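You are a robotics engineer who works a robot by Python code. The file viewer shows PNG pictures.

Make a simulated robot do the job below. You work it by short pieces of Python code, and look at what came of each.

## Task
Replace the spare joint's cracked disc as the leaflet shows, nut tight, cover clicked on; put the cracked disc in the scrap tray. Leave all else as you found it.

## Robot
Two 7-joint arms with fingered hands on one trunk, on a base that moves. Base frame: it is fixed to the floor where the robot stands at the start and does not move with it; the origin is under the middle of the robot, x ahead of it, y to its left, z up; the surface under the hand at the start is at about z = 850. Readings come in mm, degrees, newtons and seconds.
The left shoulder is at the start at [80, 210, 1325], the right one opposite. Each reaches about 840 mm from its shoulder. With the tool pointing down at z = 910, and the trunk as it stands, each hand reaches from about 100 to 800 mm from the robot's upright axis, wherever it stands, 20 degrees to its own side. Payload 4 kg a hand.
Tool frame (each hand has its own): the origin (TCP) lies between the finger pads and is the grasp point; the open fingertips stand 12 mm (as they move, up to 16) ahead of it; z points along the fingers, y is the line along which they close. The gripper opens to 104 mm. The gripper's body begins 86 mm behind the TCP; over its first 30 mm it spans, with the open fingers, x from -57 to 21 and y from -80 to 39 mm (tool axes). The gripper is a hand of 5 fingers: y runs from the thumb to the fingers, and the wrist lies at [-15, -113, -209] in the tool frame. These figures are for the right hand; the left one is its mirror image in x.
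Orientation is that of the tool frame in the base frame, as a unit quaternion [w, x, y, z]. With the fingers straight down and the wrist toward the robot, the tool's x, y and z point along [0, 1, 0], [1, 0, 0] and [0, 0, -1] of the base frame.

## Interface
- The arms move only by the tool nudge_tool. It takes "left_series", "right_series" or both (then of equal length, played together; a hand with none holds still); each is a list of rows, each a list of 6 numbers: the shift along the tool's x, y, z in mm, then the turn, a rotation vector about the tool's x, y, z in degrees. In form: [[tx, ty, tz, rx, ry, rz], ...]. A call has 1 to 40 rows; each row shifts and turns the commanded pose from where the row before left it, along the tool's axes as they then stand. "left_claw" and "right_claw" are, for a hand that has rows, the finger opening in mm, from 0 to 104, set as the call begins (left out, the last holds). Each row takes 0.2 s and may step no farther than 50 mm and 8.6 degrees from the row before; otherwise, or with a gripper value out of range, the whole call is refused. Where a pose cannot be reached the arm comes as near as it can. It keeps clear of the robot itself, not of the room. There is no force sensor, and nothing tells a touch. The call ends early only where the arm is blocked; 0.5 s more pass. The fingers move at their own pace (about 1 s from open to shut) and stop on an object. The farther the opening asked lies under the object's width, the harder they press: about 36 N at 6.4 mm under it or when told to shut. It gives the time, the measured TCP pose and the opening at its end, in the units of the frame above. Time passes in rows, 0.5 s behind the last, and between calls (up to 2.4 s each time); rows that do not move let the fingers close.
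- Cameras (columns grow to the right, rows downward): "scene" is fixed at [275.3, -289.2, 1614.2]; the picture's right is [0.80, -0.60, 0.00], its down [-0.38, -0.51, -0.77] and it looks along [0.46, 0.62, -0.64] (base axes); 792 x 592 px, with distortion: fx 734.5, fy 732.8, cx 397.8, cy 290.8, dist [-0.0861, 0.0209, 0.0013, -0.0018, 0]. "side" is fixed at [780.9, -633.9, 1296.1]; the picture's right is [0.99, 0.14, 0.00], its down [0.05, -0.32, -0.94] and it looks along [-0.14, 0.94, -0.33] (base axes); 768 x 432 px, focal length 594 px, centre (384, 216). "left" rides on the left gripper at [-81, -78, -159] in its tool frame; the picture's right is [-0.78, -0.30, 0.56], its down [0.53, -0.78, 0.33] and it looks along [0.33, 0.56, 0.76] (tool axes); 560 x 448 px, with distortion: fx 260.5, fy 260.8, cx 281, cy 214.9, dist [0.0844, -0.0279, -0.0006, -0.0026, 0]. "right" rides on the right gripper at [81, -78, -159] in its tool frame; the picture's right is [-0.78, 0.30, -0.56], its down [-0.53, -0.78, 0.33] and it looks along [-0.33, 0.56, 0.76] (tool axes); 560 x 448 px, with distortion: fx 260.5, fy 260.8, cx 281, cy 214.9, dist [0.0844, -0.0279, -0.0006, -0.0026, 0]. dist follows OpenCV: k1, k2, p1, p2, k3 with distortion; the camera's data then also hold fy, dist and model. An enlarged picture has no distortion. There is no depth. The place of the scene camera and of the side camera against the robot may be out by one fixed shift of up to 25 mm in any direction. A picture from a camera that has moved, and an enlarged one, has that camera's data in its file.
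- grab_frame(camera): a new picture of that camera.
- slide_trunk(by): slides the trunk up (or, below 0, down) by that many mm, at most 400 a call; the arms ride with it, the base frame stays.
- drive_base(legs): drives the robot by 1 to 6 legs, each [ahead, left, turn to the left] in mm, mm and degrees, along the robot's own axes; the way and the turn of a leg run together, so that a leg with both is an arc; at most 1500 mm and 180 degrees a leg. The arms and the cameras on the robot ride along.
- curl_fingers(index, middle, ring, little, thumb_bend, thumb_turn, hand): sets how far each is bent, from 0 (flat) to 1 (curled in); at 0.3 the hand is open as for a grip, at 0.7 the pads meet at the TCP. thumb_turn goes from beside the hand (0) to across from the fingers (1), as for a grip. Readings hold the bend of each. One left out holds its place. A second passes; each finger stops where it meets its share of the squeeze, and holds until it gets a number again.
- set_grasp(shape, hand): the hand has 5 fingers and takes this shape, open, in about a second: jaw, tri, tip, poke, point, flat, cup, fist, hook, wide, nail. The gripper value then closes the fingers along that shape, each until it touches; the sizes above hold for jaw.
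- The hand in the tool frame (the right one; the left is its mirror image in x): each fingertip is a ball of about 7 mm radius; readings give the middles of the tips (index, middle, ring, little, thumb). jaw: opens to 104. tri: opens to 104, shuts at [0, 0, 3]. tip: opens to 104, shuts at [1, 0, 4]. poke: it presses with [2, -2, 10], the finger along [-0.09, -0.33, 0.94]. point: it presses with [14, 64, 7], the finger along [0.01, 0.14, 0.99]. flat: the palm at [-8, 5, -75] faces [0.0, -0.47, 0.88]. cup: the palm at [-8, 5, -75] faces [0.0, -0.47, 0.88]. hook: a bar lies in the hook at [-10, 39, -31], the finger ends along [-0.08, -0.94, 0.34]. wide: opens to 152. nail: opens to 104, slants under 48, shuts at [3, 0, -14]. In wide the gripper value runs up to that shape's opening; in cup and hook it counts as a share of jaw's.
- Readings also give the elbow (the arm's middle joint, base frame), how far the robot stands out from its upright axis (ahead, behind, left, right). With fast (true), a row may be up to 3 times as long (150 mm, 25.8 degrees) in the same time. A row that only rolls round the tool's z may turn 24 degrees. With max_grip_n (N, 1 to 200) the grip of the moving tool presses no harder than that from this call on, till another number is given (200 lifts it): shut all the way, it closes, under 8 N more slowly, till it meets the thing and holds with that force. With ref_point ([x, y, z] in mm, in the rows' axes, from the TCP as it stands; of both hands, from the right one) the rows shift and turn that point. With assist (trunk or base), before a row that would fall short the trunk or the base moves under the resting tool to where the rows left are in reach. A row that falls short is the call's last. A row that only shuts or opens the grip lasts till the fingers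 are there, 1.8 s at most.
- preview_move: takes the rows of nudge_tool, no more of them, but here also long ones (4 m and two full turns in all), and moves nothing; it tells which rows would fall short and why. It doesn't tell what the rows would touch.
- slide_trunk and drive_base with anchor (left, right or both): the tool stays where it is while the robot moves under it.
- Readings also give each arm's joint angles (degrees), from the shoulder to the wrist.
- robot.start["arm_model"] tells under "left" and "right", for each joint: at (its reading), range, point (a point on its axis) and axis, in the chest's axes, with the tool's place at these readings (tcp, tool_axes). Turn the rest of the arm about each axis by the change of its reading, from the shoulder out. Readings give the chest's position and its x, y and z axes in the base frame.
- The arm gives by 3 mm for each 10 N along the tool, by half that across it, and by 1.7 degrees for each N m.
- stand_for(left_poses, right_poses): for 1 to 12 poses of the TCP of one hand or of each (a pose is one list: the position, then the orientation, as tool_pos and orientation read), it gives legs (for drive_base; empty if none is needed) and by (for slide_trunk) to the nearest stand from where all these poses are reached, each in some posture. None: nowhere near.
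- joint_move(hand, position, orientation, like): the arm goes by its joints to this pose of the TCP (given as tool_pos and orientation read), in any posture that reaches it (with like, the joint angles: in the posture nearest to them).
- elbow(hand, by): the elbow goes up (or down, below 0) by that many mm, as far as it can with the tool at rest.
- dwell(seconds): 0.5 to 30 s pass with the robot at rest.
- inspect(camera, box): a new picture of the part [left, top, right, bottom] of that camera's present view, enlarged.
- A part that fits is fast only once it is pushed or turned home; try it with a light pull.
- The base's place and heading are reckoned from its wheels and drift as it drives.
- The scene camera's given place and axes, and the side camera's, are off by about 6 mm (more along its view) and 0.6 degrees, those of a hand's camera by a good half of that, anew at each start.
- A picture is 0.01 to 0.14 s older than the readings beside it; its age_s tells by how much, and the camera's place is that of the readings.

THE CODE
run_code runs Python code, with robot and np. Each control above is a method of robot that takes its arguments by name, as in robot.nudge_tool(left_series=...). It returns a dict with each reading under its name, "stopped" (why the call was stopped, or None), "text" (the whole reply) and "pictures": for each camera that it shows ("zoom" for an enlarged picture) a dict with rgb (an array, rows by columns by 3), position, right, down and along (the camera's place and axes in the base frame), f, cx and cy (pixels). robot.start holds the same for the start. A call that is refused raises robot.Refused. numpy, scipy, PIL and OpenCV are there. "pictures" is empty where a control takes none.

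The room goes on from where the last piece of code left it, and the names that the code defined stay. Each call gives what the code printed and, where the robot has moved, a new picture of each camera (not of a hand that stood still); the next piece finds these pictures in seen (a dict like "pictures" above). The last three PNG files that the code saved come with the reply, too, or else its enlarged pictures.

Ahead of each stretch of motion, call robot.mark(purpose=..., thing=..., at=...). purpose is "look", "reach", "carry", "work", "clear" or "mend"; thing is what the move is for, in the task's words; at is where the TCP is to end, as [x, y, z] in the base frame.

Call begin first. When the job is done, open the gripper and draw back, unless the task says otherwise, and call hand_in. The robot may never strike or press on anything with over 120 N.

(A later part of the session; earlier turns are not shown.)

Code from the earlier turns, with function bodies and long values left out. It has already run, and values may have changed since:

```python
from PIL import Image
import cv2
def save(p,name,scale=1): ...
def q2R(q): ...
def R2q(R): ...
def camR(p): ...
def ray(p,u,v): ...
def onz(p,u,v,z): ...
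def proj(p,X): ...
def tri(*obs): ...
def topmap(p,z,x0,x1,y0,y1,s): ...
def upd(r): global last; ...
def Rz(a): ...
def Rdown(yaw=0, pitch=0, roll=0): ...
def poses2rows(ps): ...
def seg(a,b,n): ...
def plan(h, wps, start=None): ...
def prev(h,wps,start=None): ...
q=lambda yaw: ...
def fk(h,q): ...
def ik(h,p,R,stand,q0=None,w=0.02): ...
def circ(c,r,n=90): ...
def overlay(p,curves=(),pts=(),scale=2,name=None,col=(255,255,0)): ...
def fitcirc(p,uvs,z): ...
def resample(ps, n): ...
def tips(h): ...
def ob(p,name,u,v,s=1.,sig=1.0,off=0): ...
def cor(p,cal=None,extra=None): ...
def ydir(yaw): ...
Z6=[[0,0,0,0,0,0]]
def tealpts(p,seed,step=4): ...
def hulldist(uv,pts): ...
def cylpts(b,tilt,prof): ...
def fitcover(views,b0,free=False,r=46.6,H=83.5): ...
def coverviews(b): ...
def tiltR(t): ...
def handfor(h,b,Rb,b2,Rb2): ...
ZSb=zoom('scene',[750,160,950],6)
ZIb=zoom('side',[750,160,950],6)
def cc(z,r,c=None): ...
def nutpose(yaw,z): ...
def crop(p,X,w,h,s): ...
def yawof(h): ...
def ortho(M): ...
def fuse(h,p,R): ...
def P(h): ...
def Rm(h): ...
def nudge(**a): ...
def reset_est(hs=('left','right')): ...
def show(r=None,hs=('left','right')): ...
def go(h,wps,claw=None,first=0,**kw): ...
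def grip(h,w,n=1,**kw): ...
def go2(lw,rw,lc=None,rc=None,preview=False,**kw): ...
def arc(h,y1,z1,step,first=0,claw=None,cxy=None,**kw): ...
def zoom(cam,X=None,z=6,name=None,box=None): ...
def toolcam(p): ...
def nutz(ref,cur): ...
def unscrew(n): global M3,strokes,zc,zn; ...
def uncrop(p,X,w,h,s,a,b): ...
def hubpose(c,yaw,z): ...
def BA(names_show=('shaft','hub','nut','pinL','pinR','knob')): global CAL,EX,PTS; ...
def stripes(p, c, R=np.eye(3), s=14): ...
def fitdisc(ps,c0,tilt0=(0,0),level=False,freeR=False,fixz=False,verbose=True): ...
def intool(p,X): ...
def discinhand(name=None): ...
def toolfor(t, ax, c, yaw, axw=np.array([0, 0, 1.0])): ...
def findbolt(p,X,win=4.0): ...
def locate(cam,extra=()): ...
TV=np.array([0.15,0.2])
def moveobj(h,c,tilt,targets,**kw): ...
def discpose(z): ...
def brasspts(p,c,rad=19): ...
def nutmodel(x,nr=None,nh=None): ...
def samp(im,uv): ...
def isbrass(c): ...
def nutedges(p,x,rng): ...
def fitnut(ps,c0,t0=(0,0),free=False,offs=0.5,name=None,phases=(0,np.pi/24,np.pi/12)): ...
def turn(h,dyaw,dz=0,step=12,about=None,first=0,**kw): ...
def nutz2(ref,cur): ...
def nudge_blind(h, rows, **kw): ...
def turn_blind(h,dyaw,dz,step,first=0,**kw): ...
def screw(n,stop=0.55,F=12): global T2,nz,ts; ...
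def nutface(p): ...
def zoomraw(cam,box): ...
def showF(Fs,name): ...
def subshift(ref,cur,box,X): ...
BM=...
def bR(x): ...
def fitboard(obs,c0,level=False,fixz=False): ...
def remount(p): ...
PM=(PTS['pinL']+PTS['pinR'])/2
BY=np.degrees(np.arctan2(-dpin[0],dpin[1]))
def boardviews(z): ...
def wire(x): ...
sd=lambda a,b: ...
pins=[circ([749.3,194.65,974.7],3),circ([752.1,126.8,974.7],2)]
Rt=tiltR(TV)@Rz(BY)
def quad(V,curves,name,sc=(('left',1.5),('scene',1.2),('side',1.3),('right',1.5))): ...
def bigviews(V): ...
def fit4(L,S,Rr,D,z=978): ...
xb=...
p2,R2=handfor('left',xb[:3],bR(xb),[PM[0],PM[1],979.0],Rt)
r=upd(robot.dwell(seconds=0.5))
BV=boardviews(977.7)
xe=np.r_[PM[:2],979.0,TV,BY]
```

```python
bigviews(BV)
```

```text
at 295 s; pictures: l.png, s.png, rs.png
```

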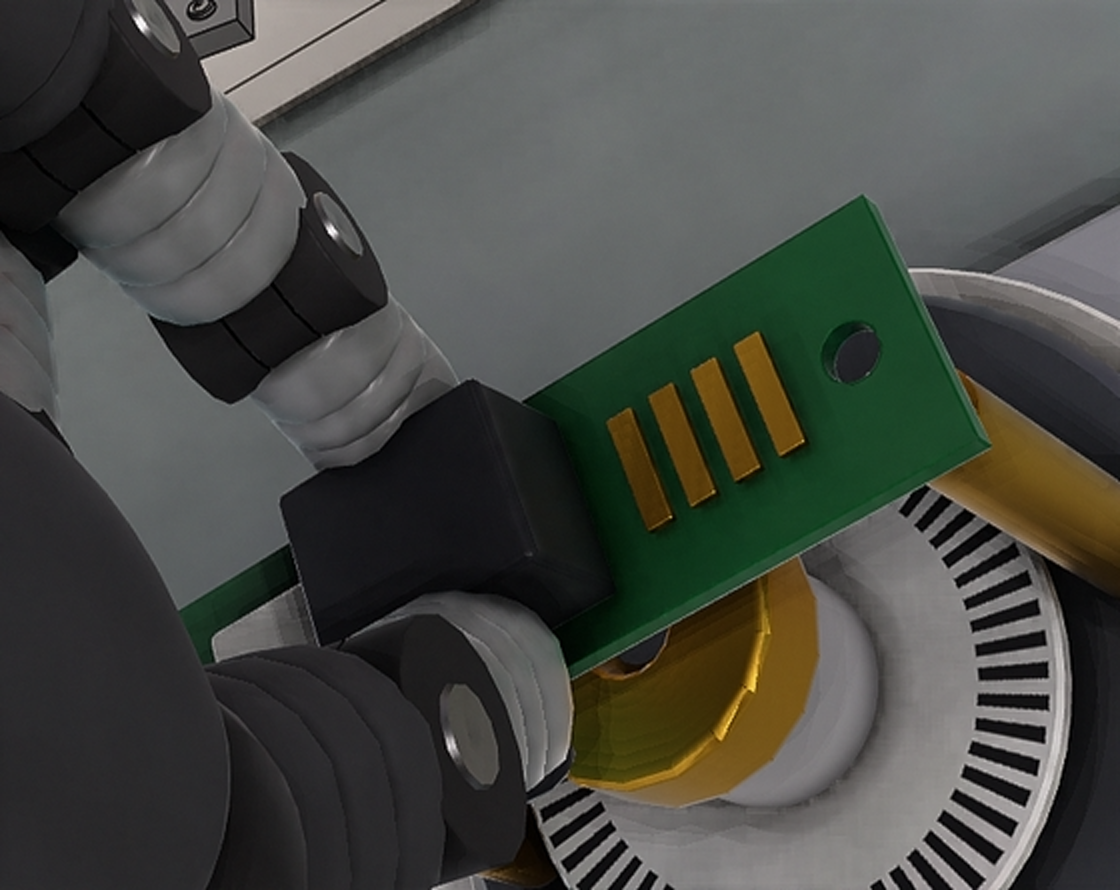

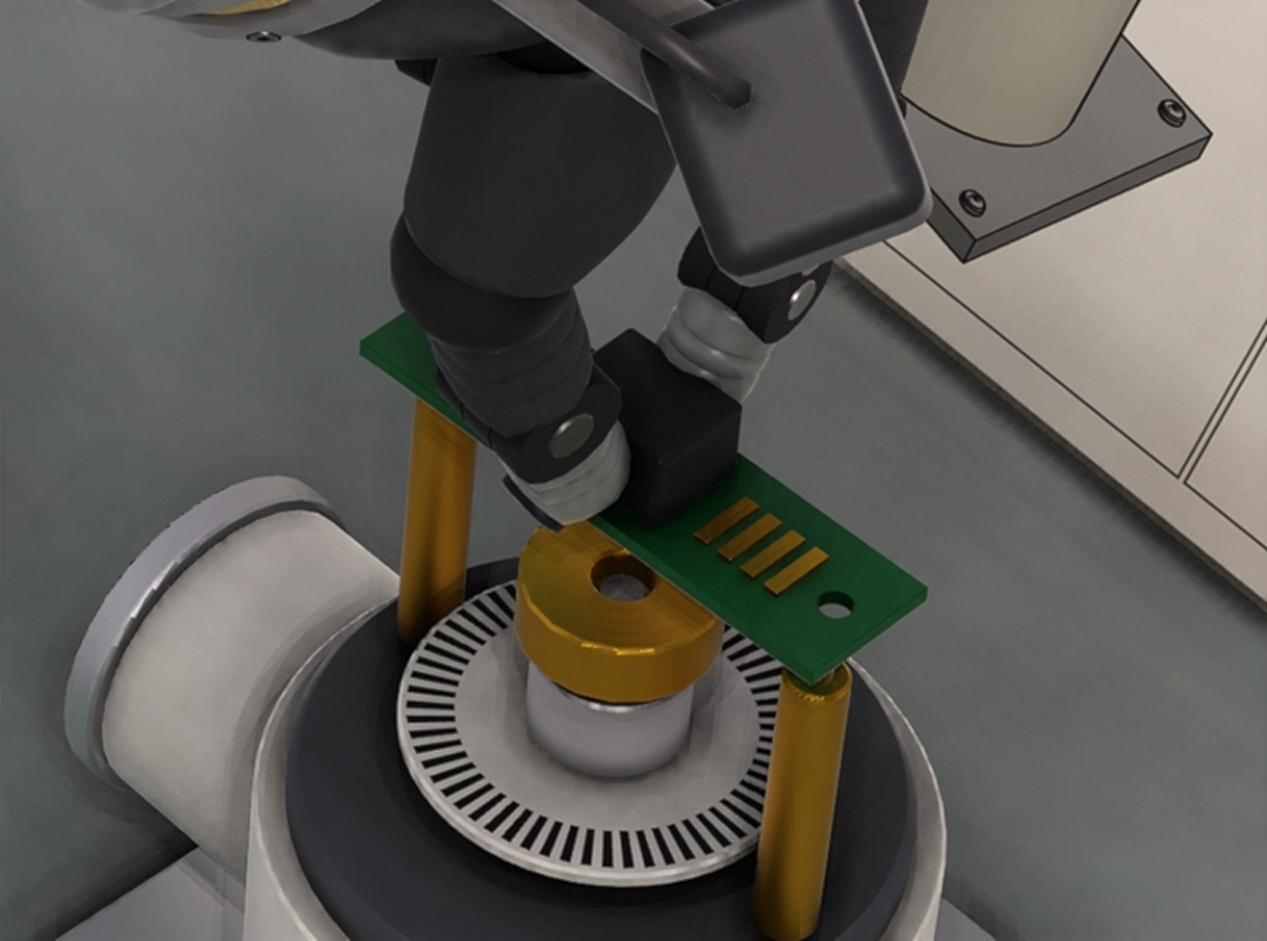

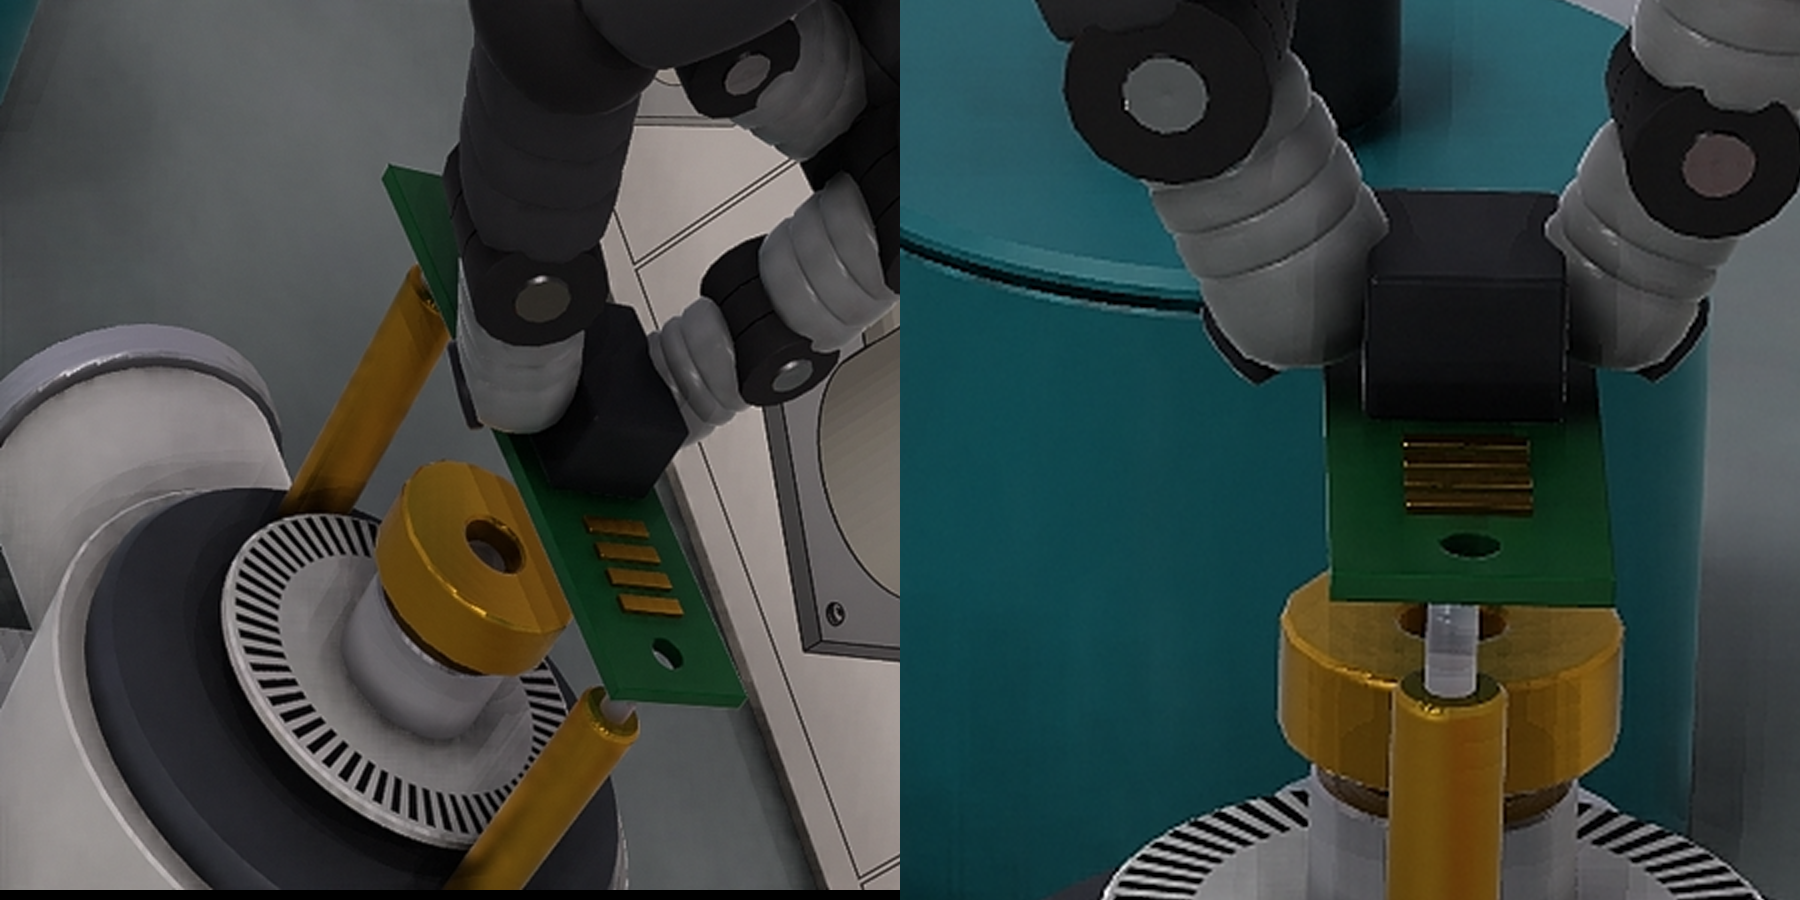

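```python
xb=fit4(dict(BR=(863,196),FR=(986,444),hR=(851,353),kBR=(472,381),kBL=(281,497),kFR=(529,554)),
 dict(FL=(360,346),FR=(814,674),BR=(927,589),hR=(836,604),kBL=(633,329),kBR=(741,406),kFR=(660,461)),
 dict(FL=(389,165),FR=(618,687),BR=(745,698),hR=(667,654),kFR=(596,419),kBR=(686,434)),
 dict(FR=(1332,573),BR=(1613,579),hR=(1471,545),kFR=(1371,279),kBR=(1564,282)))
print(Rm('left').T@(xb[:3]-P('left')))
```

```text
board [750.81, 160.14, 979.1] tilt [-0.28, 0.03] yaw 4.48 rms 0.228
hR [753.5 126.2 979.3]
hL [748.2 194.  978.9]
[-1.8 -1.5 11.8]
at 295 s; pictures: none, as the robot has not moved
```

```python
robot.mark(purpose='carry',thing='sensor board',at=[751.2,162.2,987.3])
p1,R1=handfor('left',xb[:3],bR(xb),[PM[0],PM[1],978.0],Rt)
p2=p1-np.array([0,0,2.6])
r=go('left',[(p1,R1,1,1.2),(p2,R1,1.3)])
BV=boardviews(975)
xe=np.r_[PM[:2],975.4,TV,BY]
quad(BV,wire(xe)+pins,'a.png')
```

```text
t 295.8 stopped None
  left [751.3 162.3 987.9] est [751.3 162.2 987.5] yaw 3.6 z [0.063, 0.037, -0.997] w 8.2 q [17.7, 9.7, -19.7, 110.2, -2.8, -78.7, 5.8] tips [[-1.7, 11.4, 5.2], [-1.2, -14.1, 3.3]]
left tied by ['FL', 'FR', 'BR'] [0.19, -0.04, 0.38, -0.01, -0.06, -0.04] res [0.01, 0.01, -0.04, 0.05, 0.01, -0.07]
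right tied by ['FL', 'FR', 'BR'] [-0.66, -0.47, 0.72, -0.0, -0.08, 0.02] res [-0.04, -0.02, -0.16, 0.07, 0.2, -0.03]
at 296 s; pictures: scene, left, side, a.png
```

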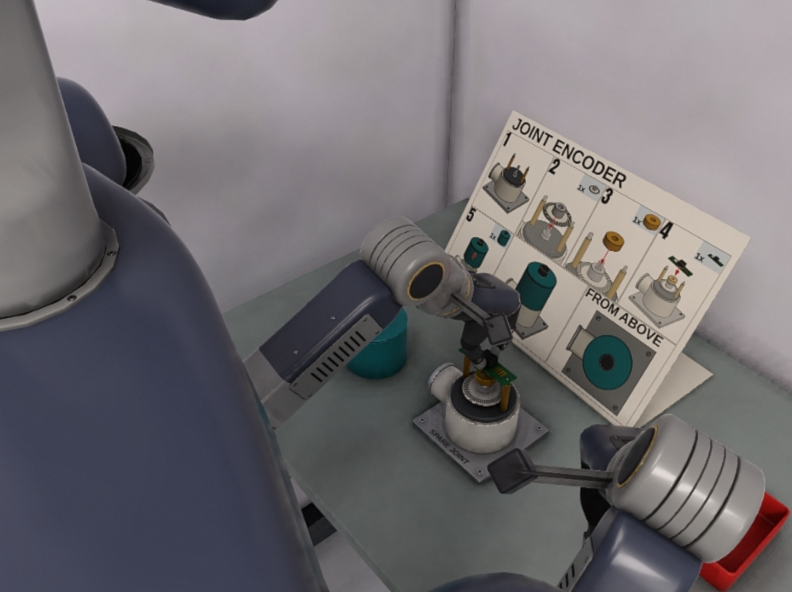

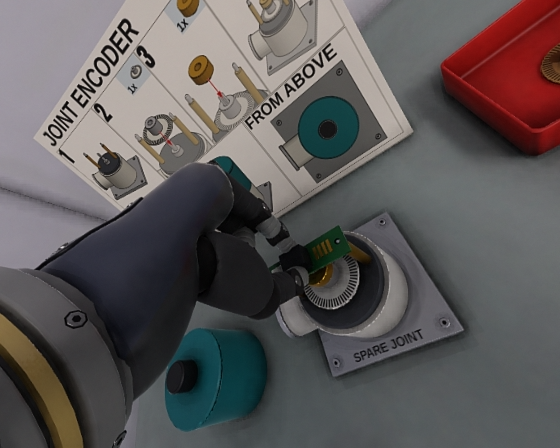

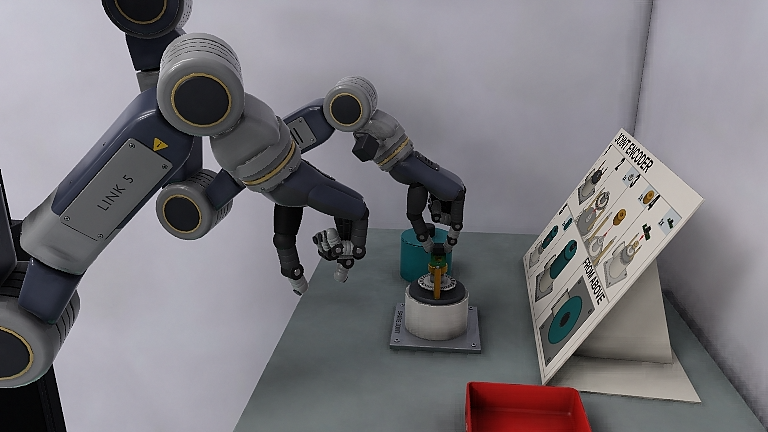

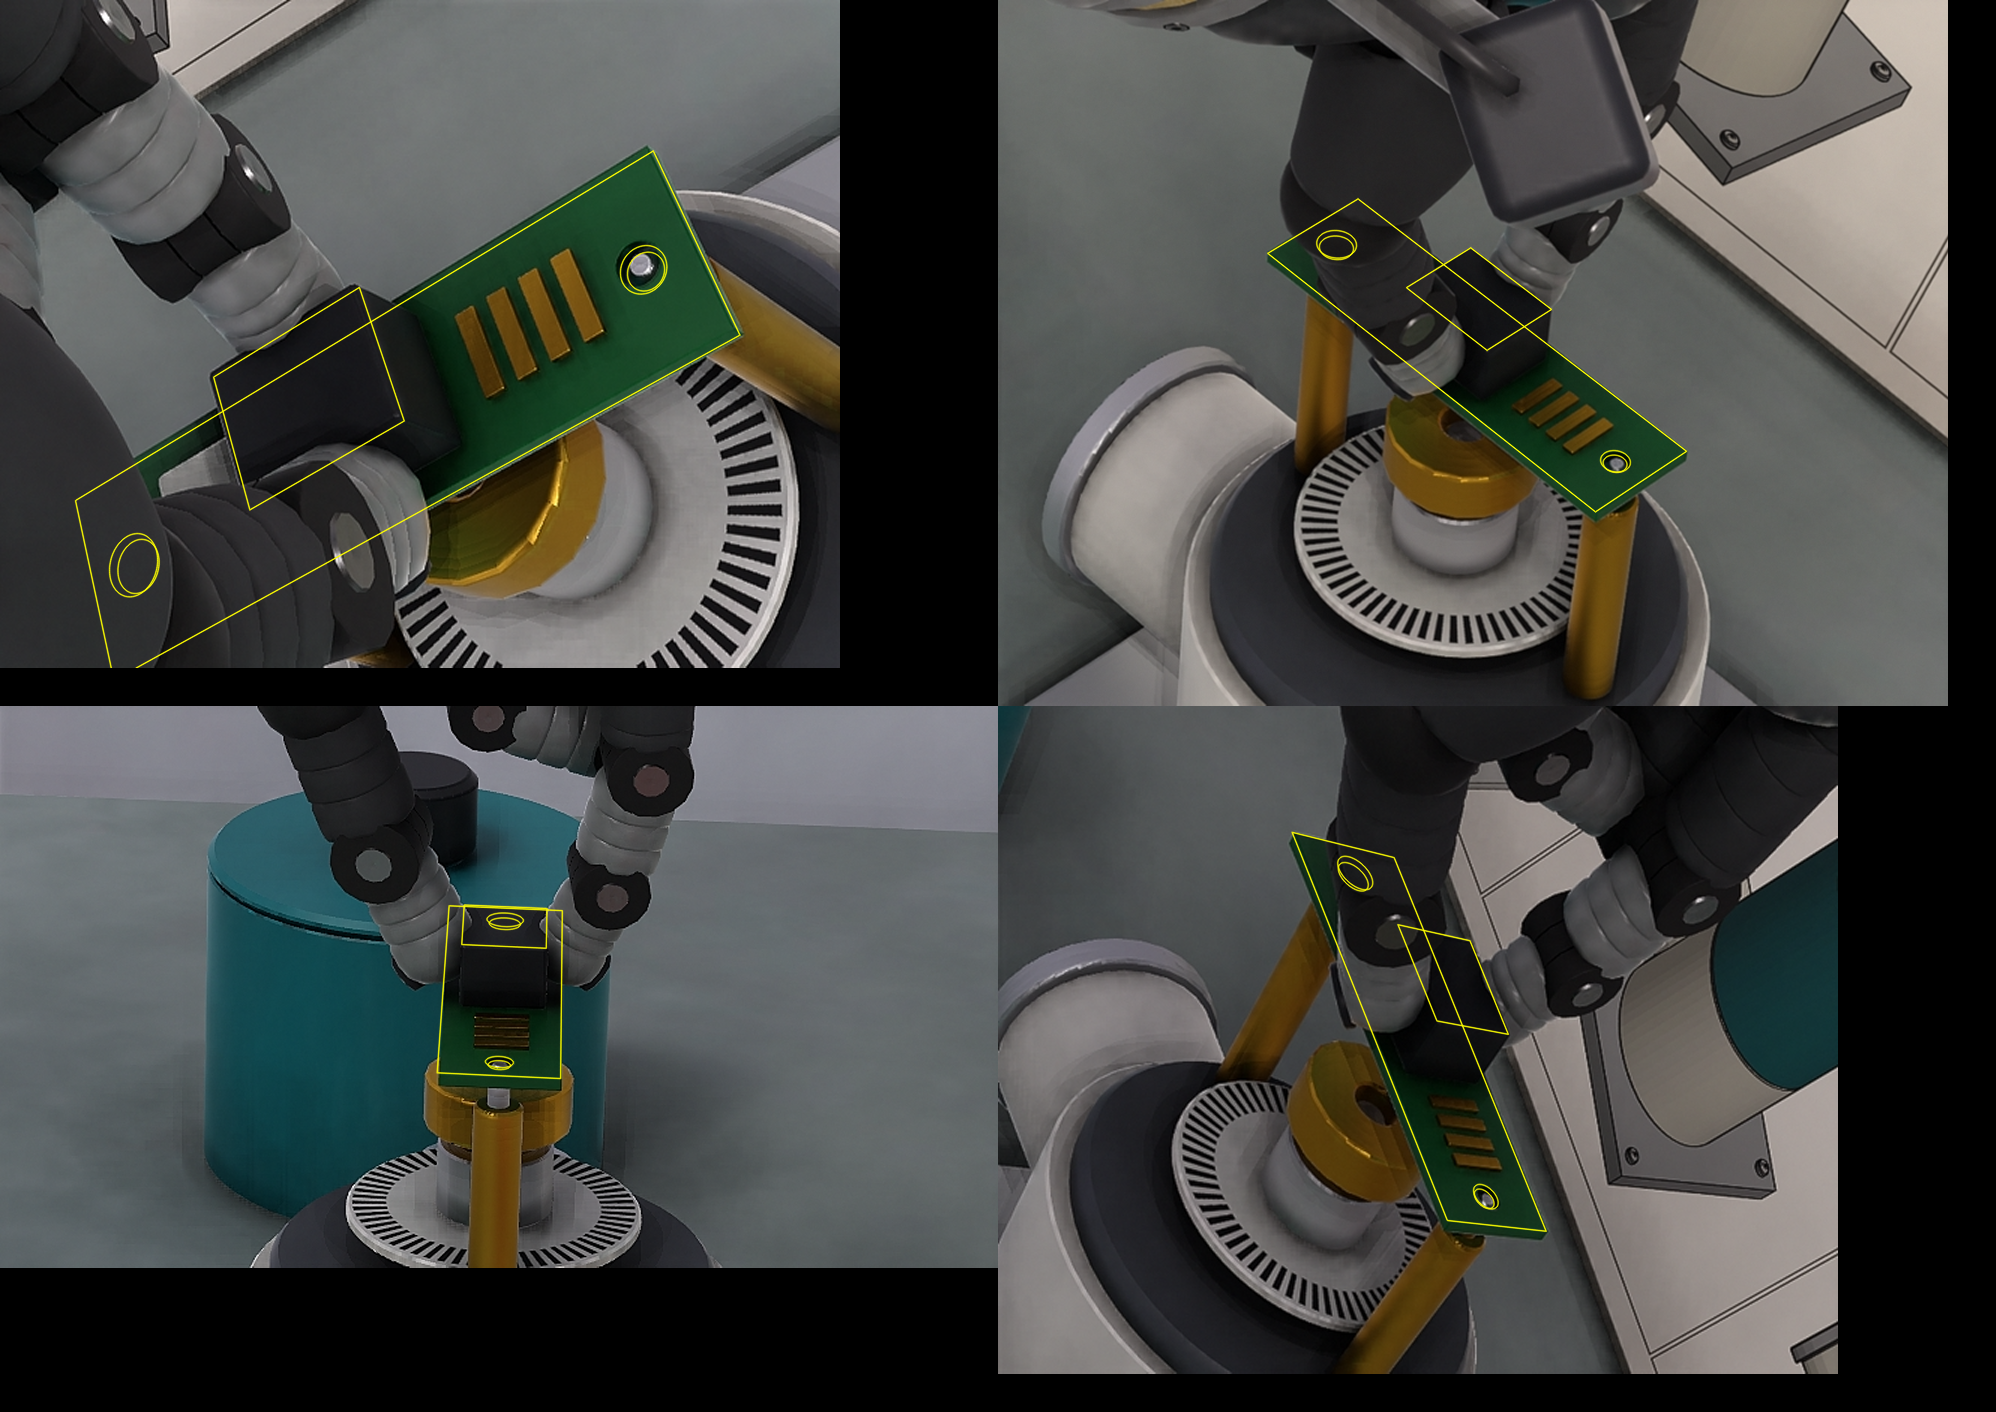

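```python
robot.mark(purpose='work',thing='sensor board',at=[751.3,162.2,980.4])
def dz(h,d,n):
    v=Rm(h).T@(tiltR(TV)@np.array([0,0,d]))/n
    return [list(map(float,v))+[0,0,0]]*n
r=nudge_blind('left',dz('left',-7.1,4))
BV=boardviews(970)
xe=np.r_[PM[:2],969.3,TV,BY]
quad(BV,wire(xe)+pins,'a.png')
```

```text
t 296.8 stopped None
  left [751.7 161.9 981.8] est [751.7 162.3 980.3] yaw 3.6 z [0.064, 0.037, -0.997] w 8.2 q [17.7, 8.9, -19.7, 109.6, -3.0, -77.2, 5.7] tips [[-1.7, 11.4, 5.2], [-1.2, -14.1, 3.3]]
left tied by ['FL', 'FR', 'BR'] [-0.01, -0.1, 0.78, 0.01, -0.04, -0.05] res [-0.02, 0.03, -0.02, 0.05, 0.02, -0.1]
right tied by ['FL', 'FR', 'BR'] [-0.72, -0.54, 0.84, 0.0, -0.08, 0.01] res [-0.05, -0.03, -0.16, 0.06, 0.22, -0.01]
at 297 s; pictures: scene, left, side, a.png
```

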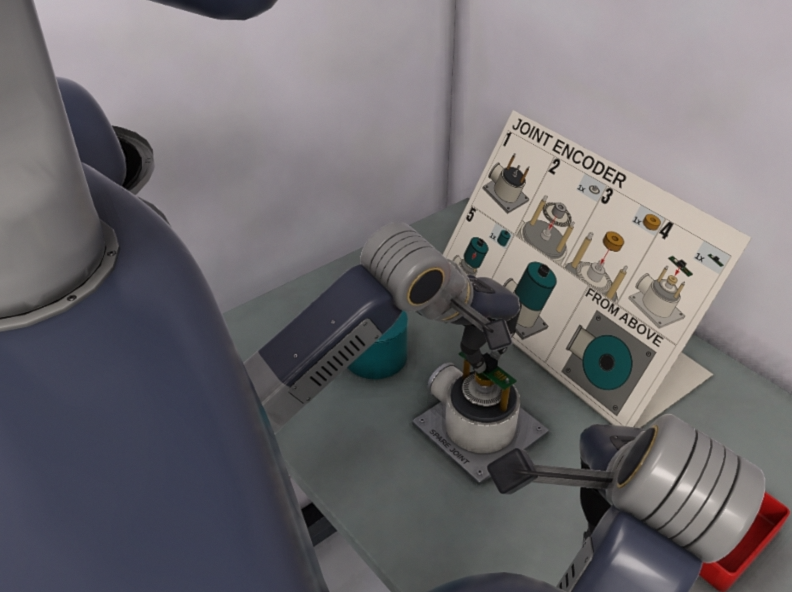

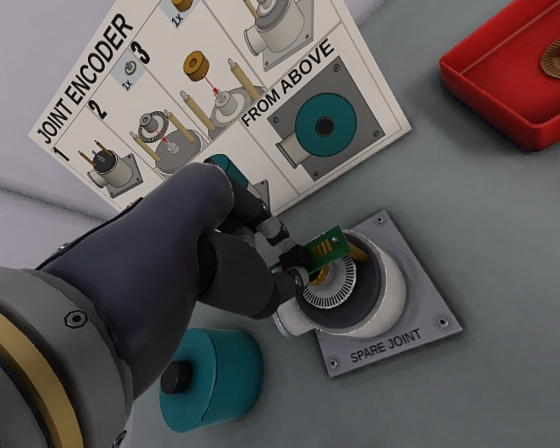

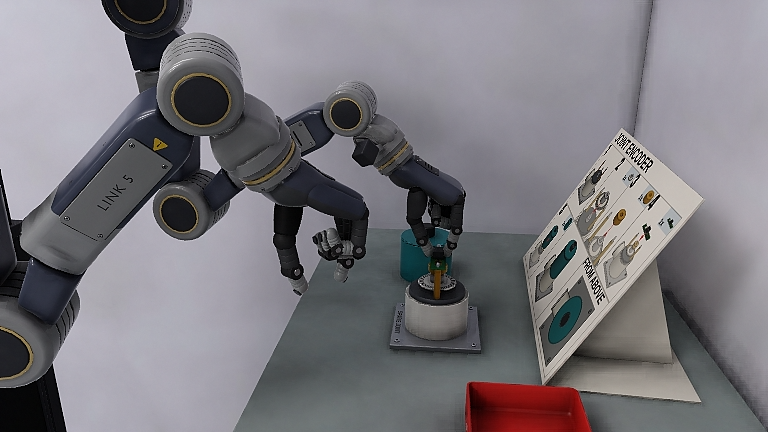

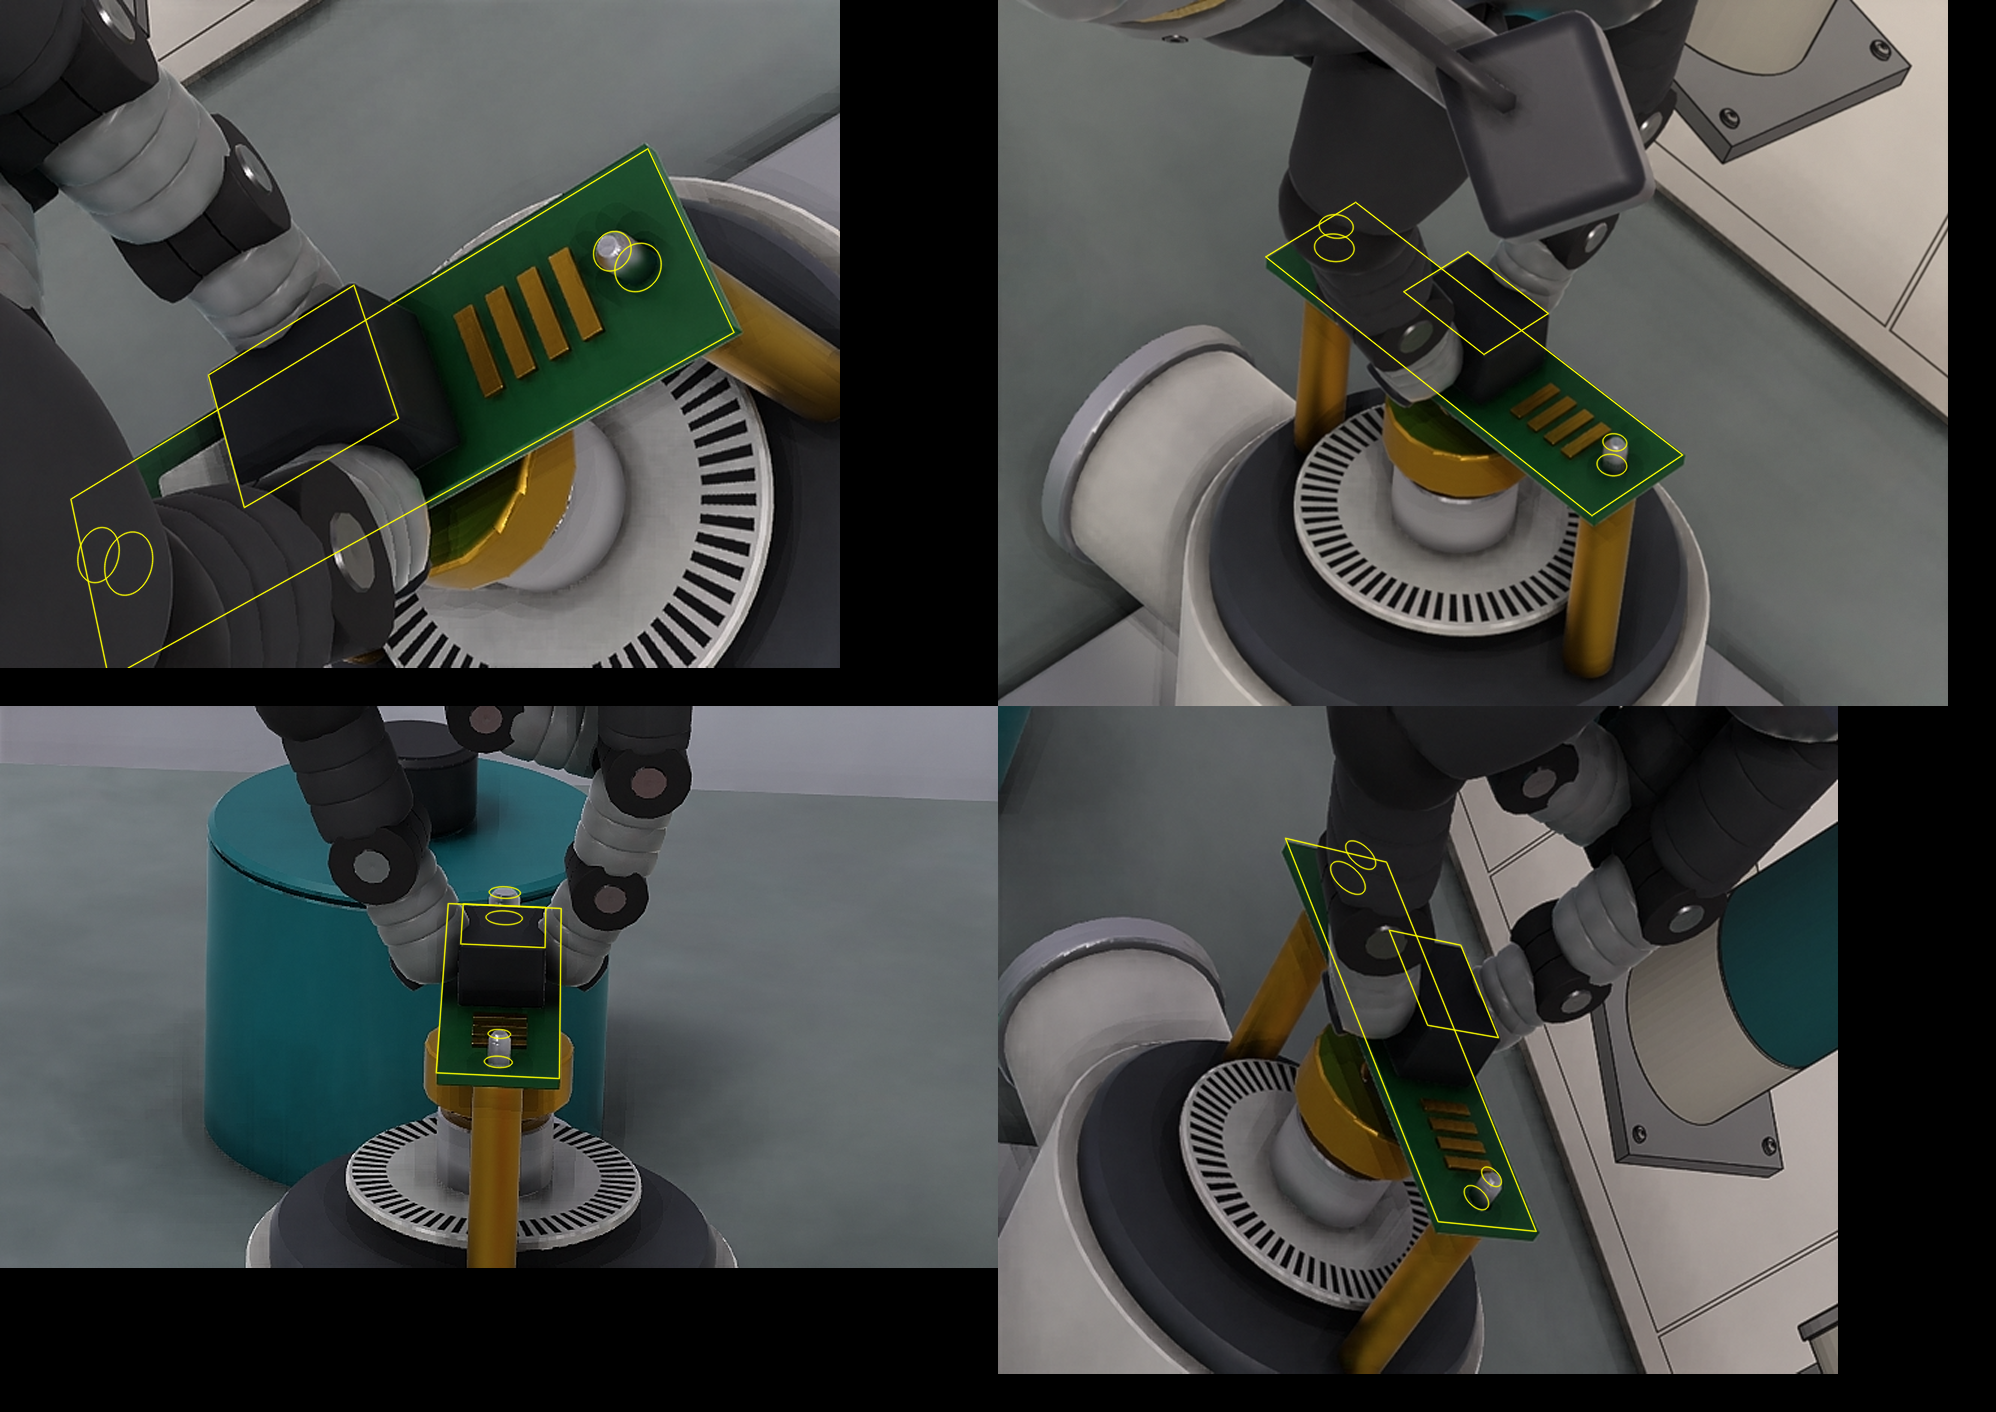

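```python
for n in ['ZSb','ZIb','ZB0','ZB0s']:
    p=globals()[n]
    if isinstance(p,dict) and 'rgb' in p: print(n,p.get('cam'),p['rgb'].shape,p['f'],p['cx'],p['cy'],np.round(p['position'],1))
    else: print(n,type(p))
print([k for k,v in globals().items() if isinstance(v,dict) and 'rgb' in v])
```

```text
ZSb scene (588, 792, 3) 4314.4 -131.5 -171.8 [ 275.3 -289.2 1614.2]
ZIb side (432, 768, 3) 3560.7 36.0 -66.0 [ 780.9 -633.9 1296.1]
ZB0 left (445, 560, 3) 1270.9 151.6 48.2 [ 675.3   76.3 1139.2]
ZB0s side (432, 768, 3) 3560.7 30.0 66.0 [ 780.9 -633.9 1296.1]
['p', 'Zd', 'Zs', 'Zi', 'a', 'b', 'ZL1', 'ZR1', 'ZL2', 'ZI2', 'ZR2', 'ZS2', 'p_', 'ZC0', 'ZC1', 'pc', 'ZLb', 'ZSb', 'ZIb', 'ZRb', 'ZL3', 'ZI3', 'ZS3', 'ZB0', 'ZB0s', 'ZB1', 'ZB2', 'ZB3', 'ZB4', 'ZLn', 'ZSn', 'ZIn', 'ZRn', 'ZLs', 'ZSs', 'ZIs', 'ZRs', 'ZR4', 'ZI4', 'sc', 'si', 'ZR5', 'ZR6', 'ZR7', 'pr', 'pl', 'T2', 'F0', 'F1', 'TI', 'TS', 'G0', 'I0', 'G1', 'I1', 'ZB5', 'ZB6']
at 297 s; pictures: none, as the robot has not moved
```

```python
def rewarp(pn,po):
    # the new enlarged picture of a fixed camera, in the old one's pixels
    s=po['f']/pn['f']; M=np.array([[s,0,po['cx']-s*pn['cx']],[0,s,po['cy']-s*pn['cy']]])
    return cv2.warpAffine(pn['rgb'],M,po['rgb'].shape[1::-1],flags=cv2.INTER_CUBIC)
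def compare(po,cam,X,name,half=(110,110),sc=4):
    pn=zoom(cam,X,6); w=rewarp(pn,po); u,v=map(int,proj(cor(dict(po,cam=cam)),X))
    cr=lambda im:np.array(Image.fromarray(im).crop((u-half[0],v-half[1],u+half[0],v+half[1])).resize((2*half[0]*sc,2*half[1]*sc),Image.LANCZOS))
    a,b=cr(po['rgb']),cr(w); d=np.clip(np.abs(a.astype(int)-b)*3,0,255).astype(np.uint8)
    Image.fromarray(np.hstack([a,b,d])).save(name)
compare(ZIb,'side',np.array([751,150,970.]),'a.png',half=(80,110))
compare(ZSb,'scene',np.array([751,160,970.]),'b.png',half=(190,150),sc=2)
```

```text
at 297 s; pictures: a.png
```

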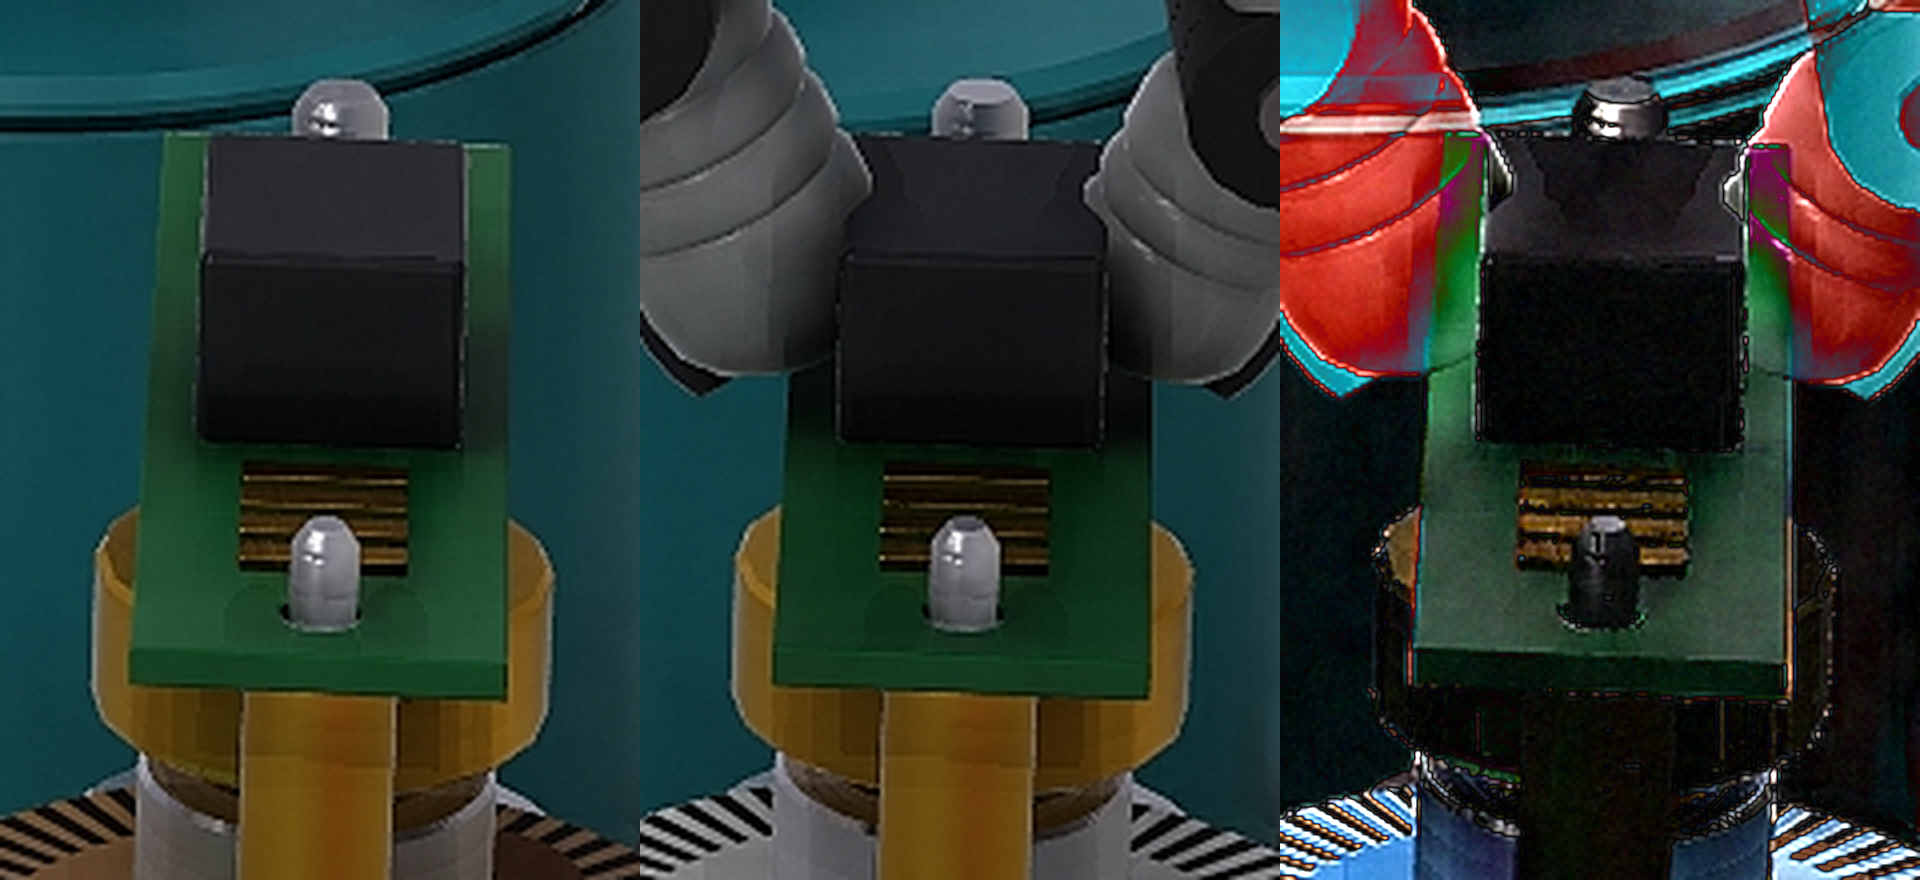

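```python
ims=[]
for n in ['ZB0','ZB1','ZB2','ZB3']:
    p=globals()[n]; print(n,p['cam'],p.get('tp'),p['rgb'].shape)
    ims.append(np.array(Image.fromarray(p['rgb']).resize((560,445))))
Image.fromarray(np.vstack([np.hstack(ims[:2]),np.hstack(ims[2:])])).save('a.png')
z=zoom('scene',box=[640,225,740,330],name='b.png')
```

```text
ZB0 left [751.  160.4 981.7] (445, 560, 3)
ZB1 left [751.1 160.4 994.6] (445, 560, 3)
ZB2 left [625.7 192.2 874.8] (445, 560, 3)
ZB3 left [625.6 191.3 864. ] (445, 560, 3)
at 297 s; pictures: a.png, b.png
```

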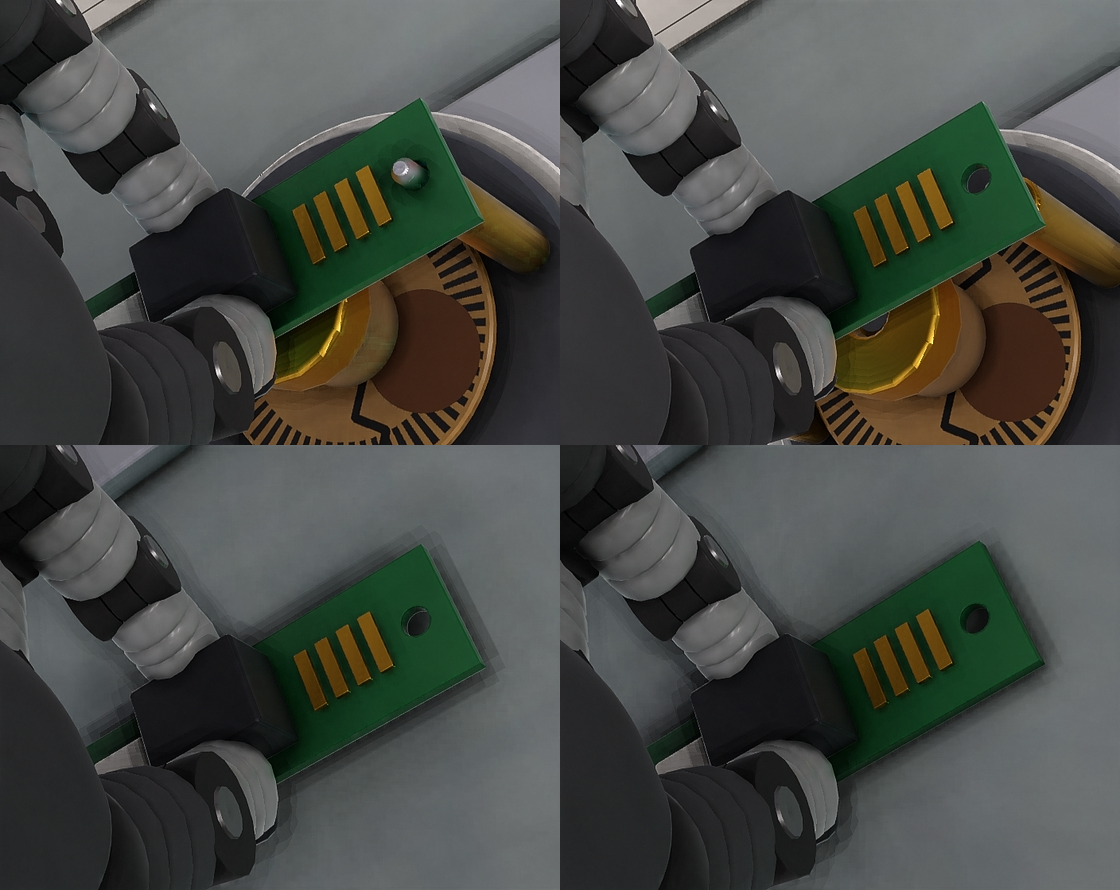

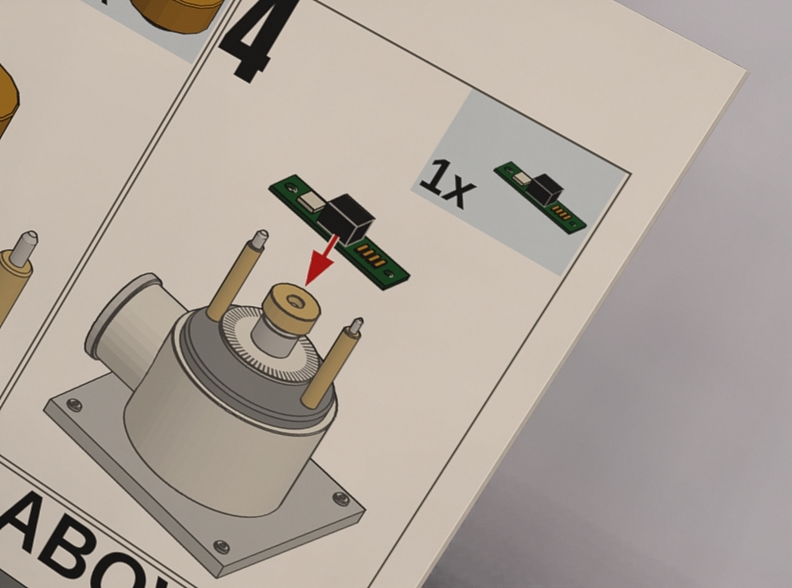

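```python
robot.mark(purpose='work',thing='sensor board',at=[751.7,162.3,977.3])
r=nudge_blind('left',dz('left',-3.2,2)+Z6)
compare(ZIb,'side',np.array([751,150,970.]),'a.png',half=(80,110),sc=3)
robot.mark(purpose='work',thing='sensor board',at=[751.7,162.3,982.8])
r=nudge_blind('left',dz('left',5.7,3))
compare(ZIb,'side',np.array([751,150,970.]),'b.png',half=(80,110),sc=3)
```

```text
t 297.8 stopped None
  left [751.7 161.9 981.3] est [751.6 162.  977.3] yaw 3.6 z [0.067, 0.037, -0.997] w 8.6 q [17.7, 8.8, -19.7, 109.4, -3.1, -76.8, 5.7] tips [[-1.7, 11.4, 5.2], [-1.2, -14.1, 3.3]]
t 298.7 stopped None
  left [751.6 162.4 983. ] est [751.6 162.  983. ] yaw 3.6 z [0.067, 0.037, -0.997] w 8.5 q [17.6, 9.2, -19.7, 109.6, -3.0, -77.7, 5.8] tips [[-1.7, 11.4, 5.2], [-1.2, -14.1, 3.3]]
at 299 s; pictures: scene, side, a.png, b.png
```

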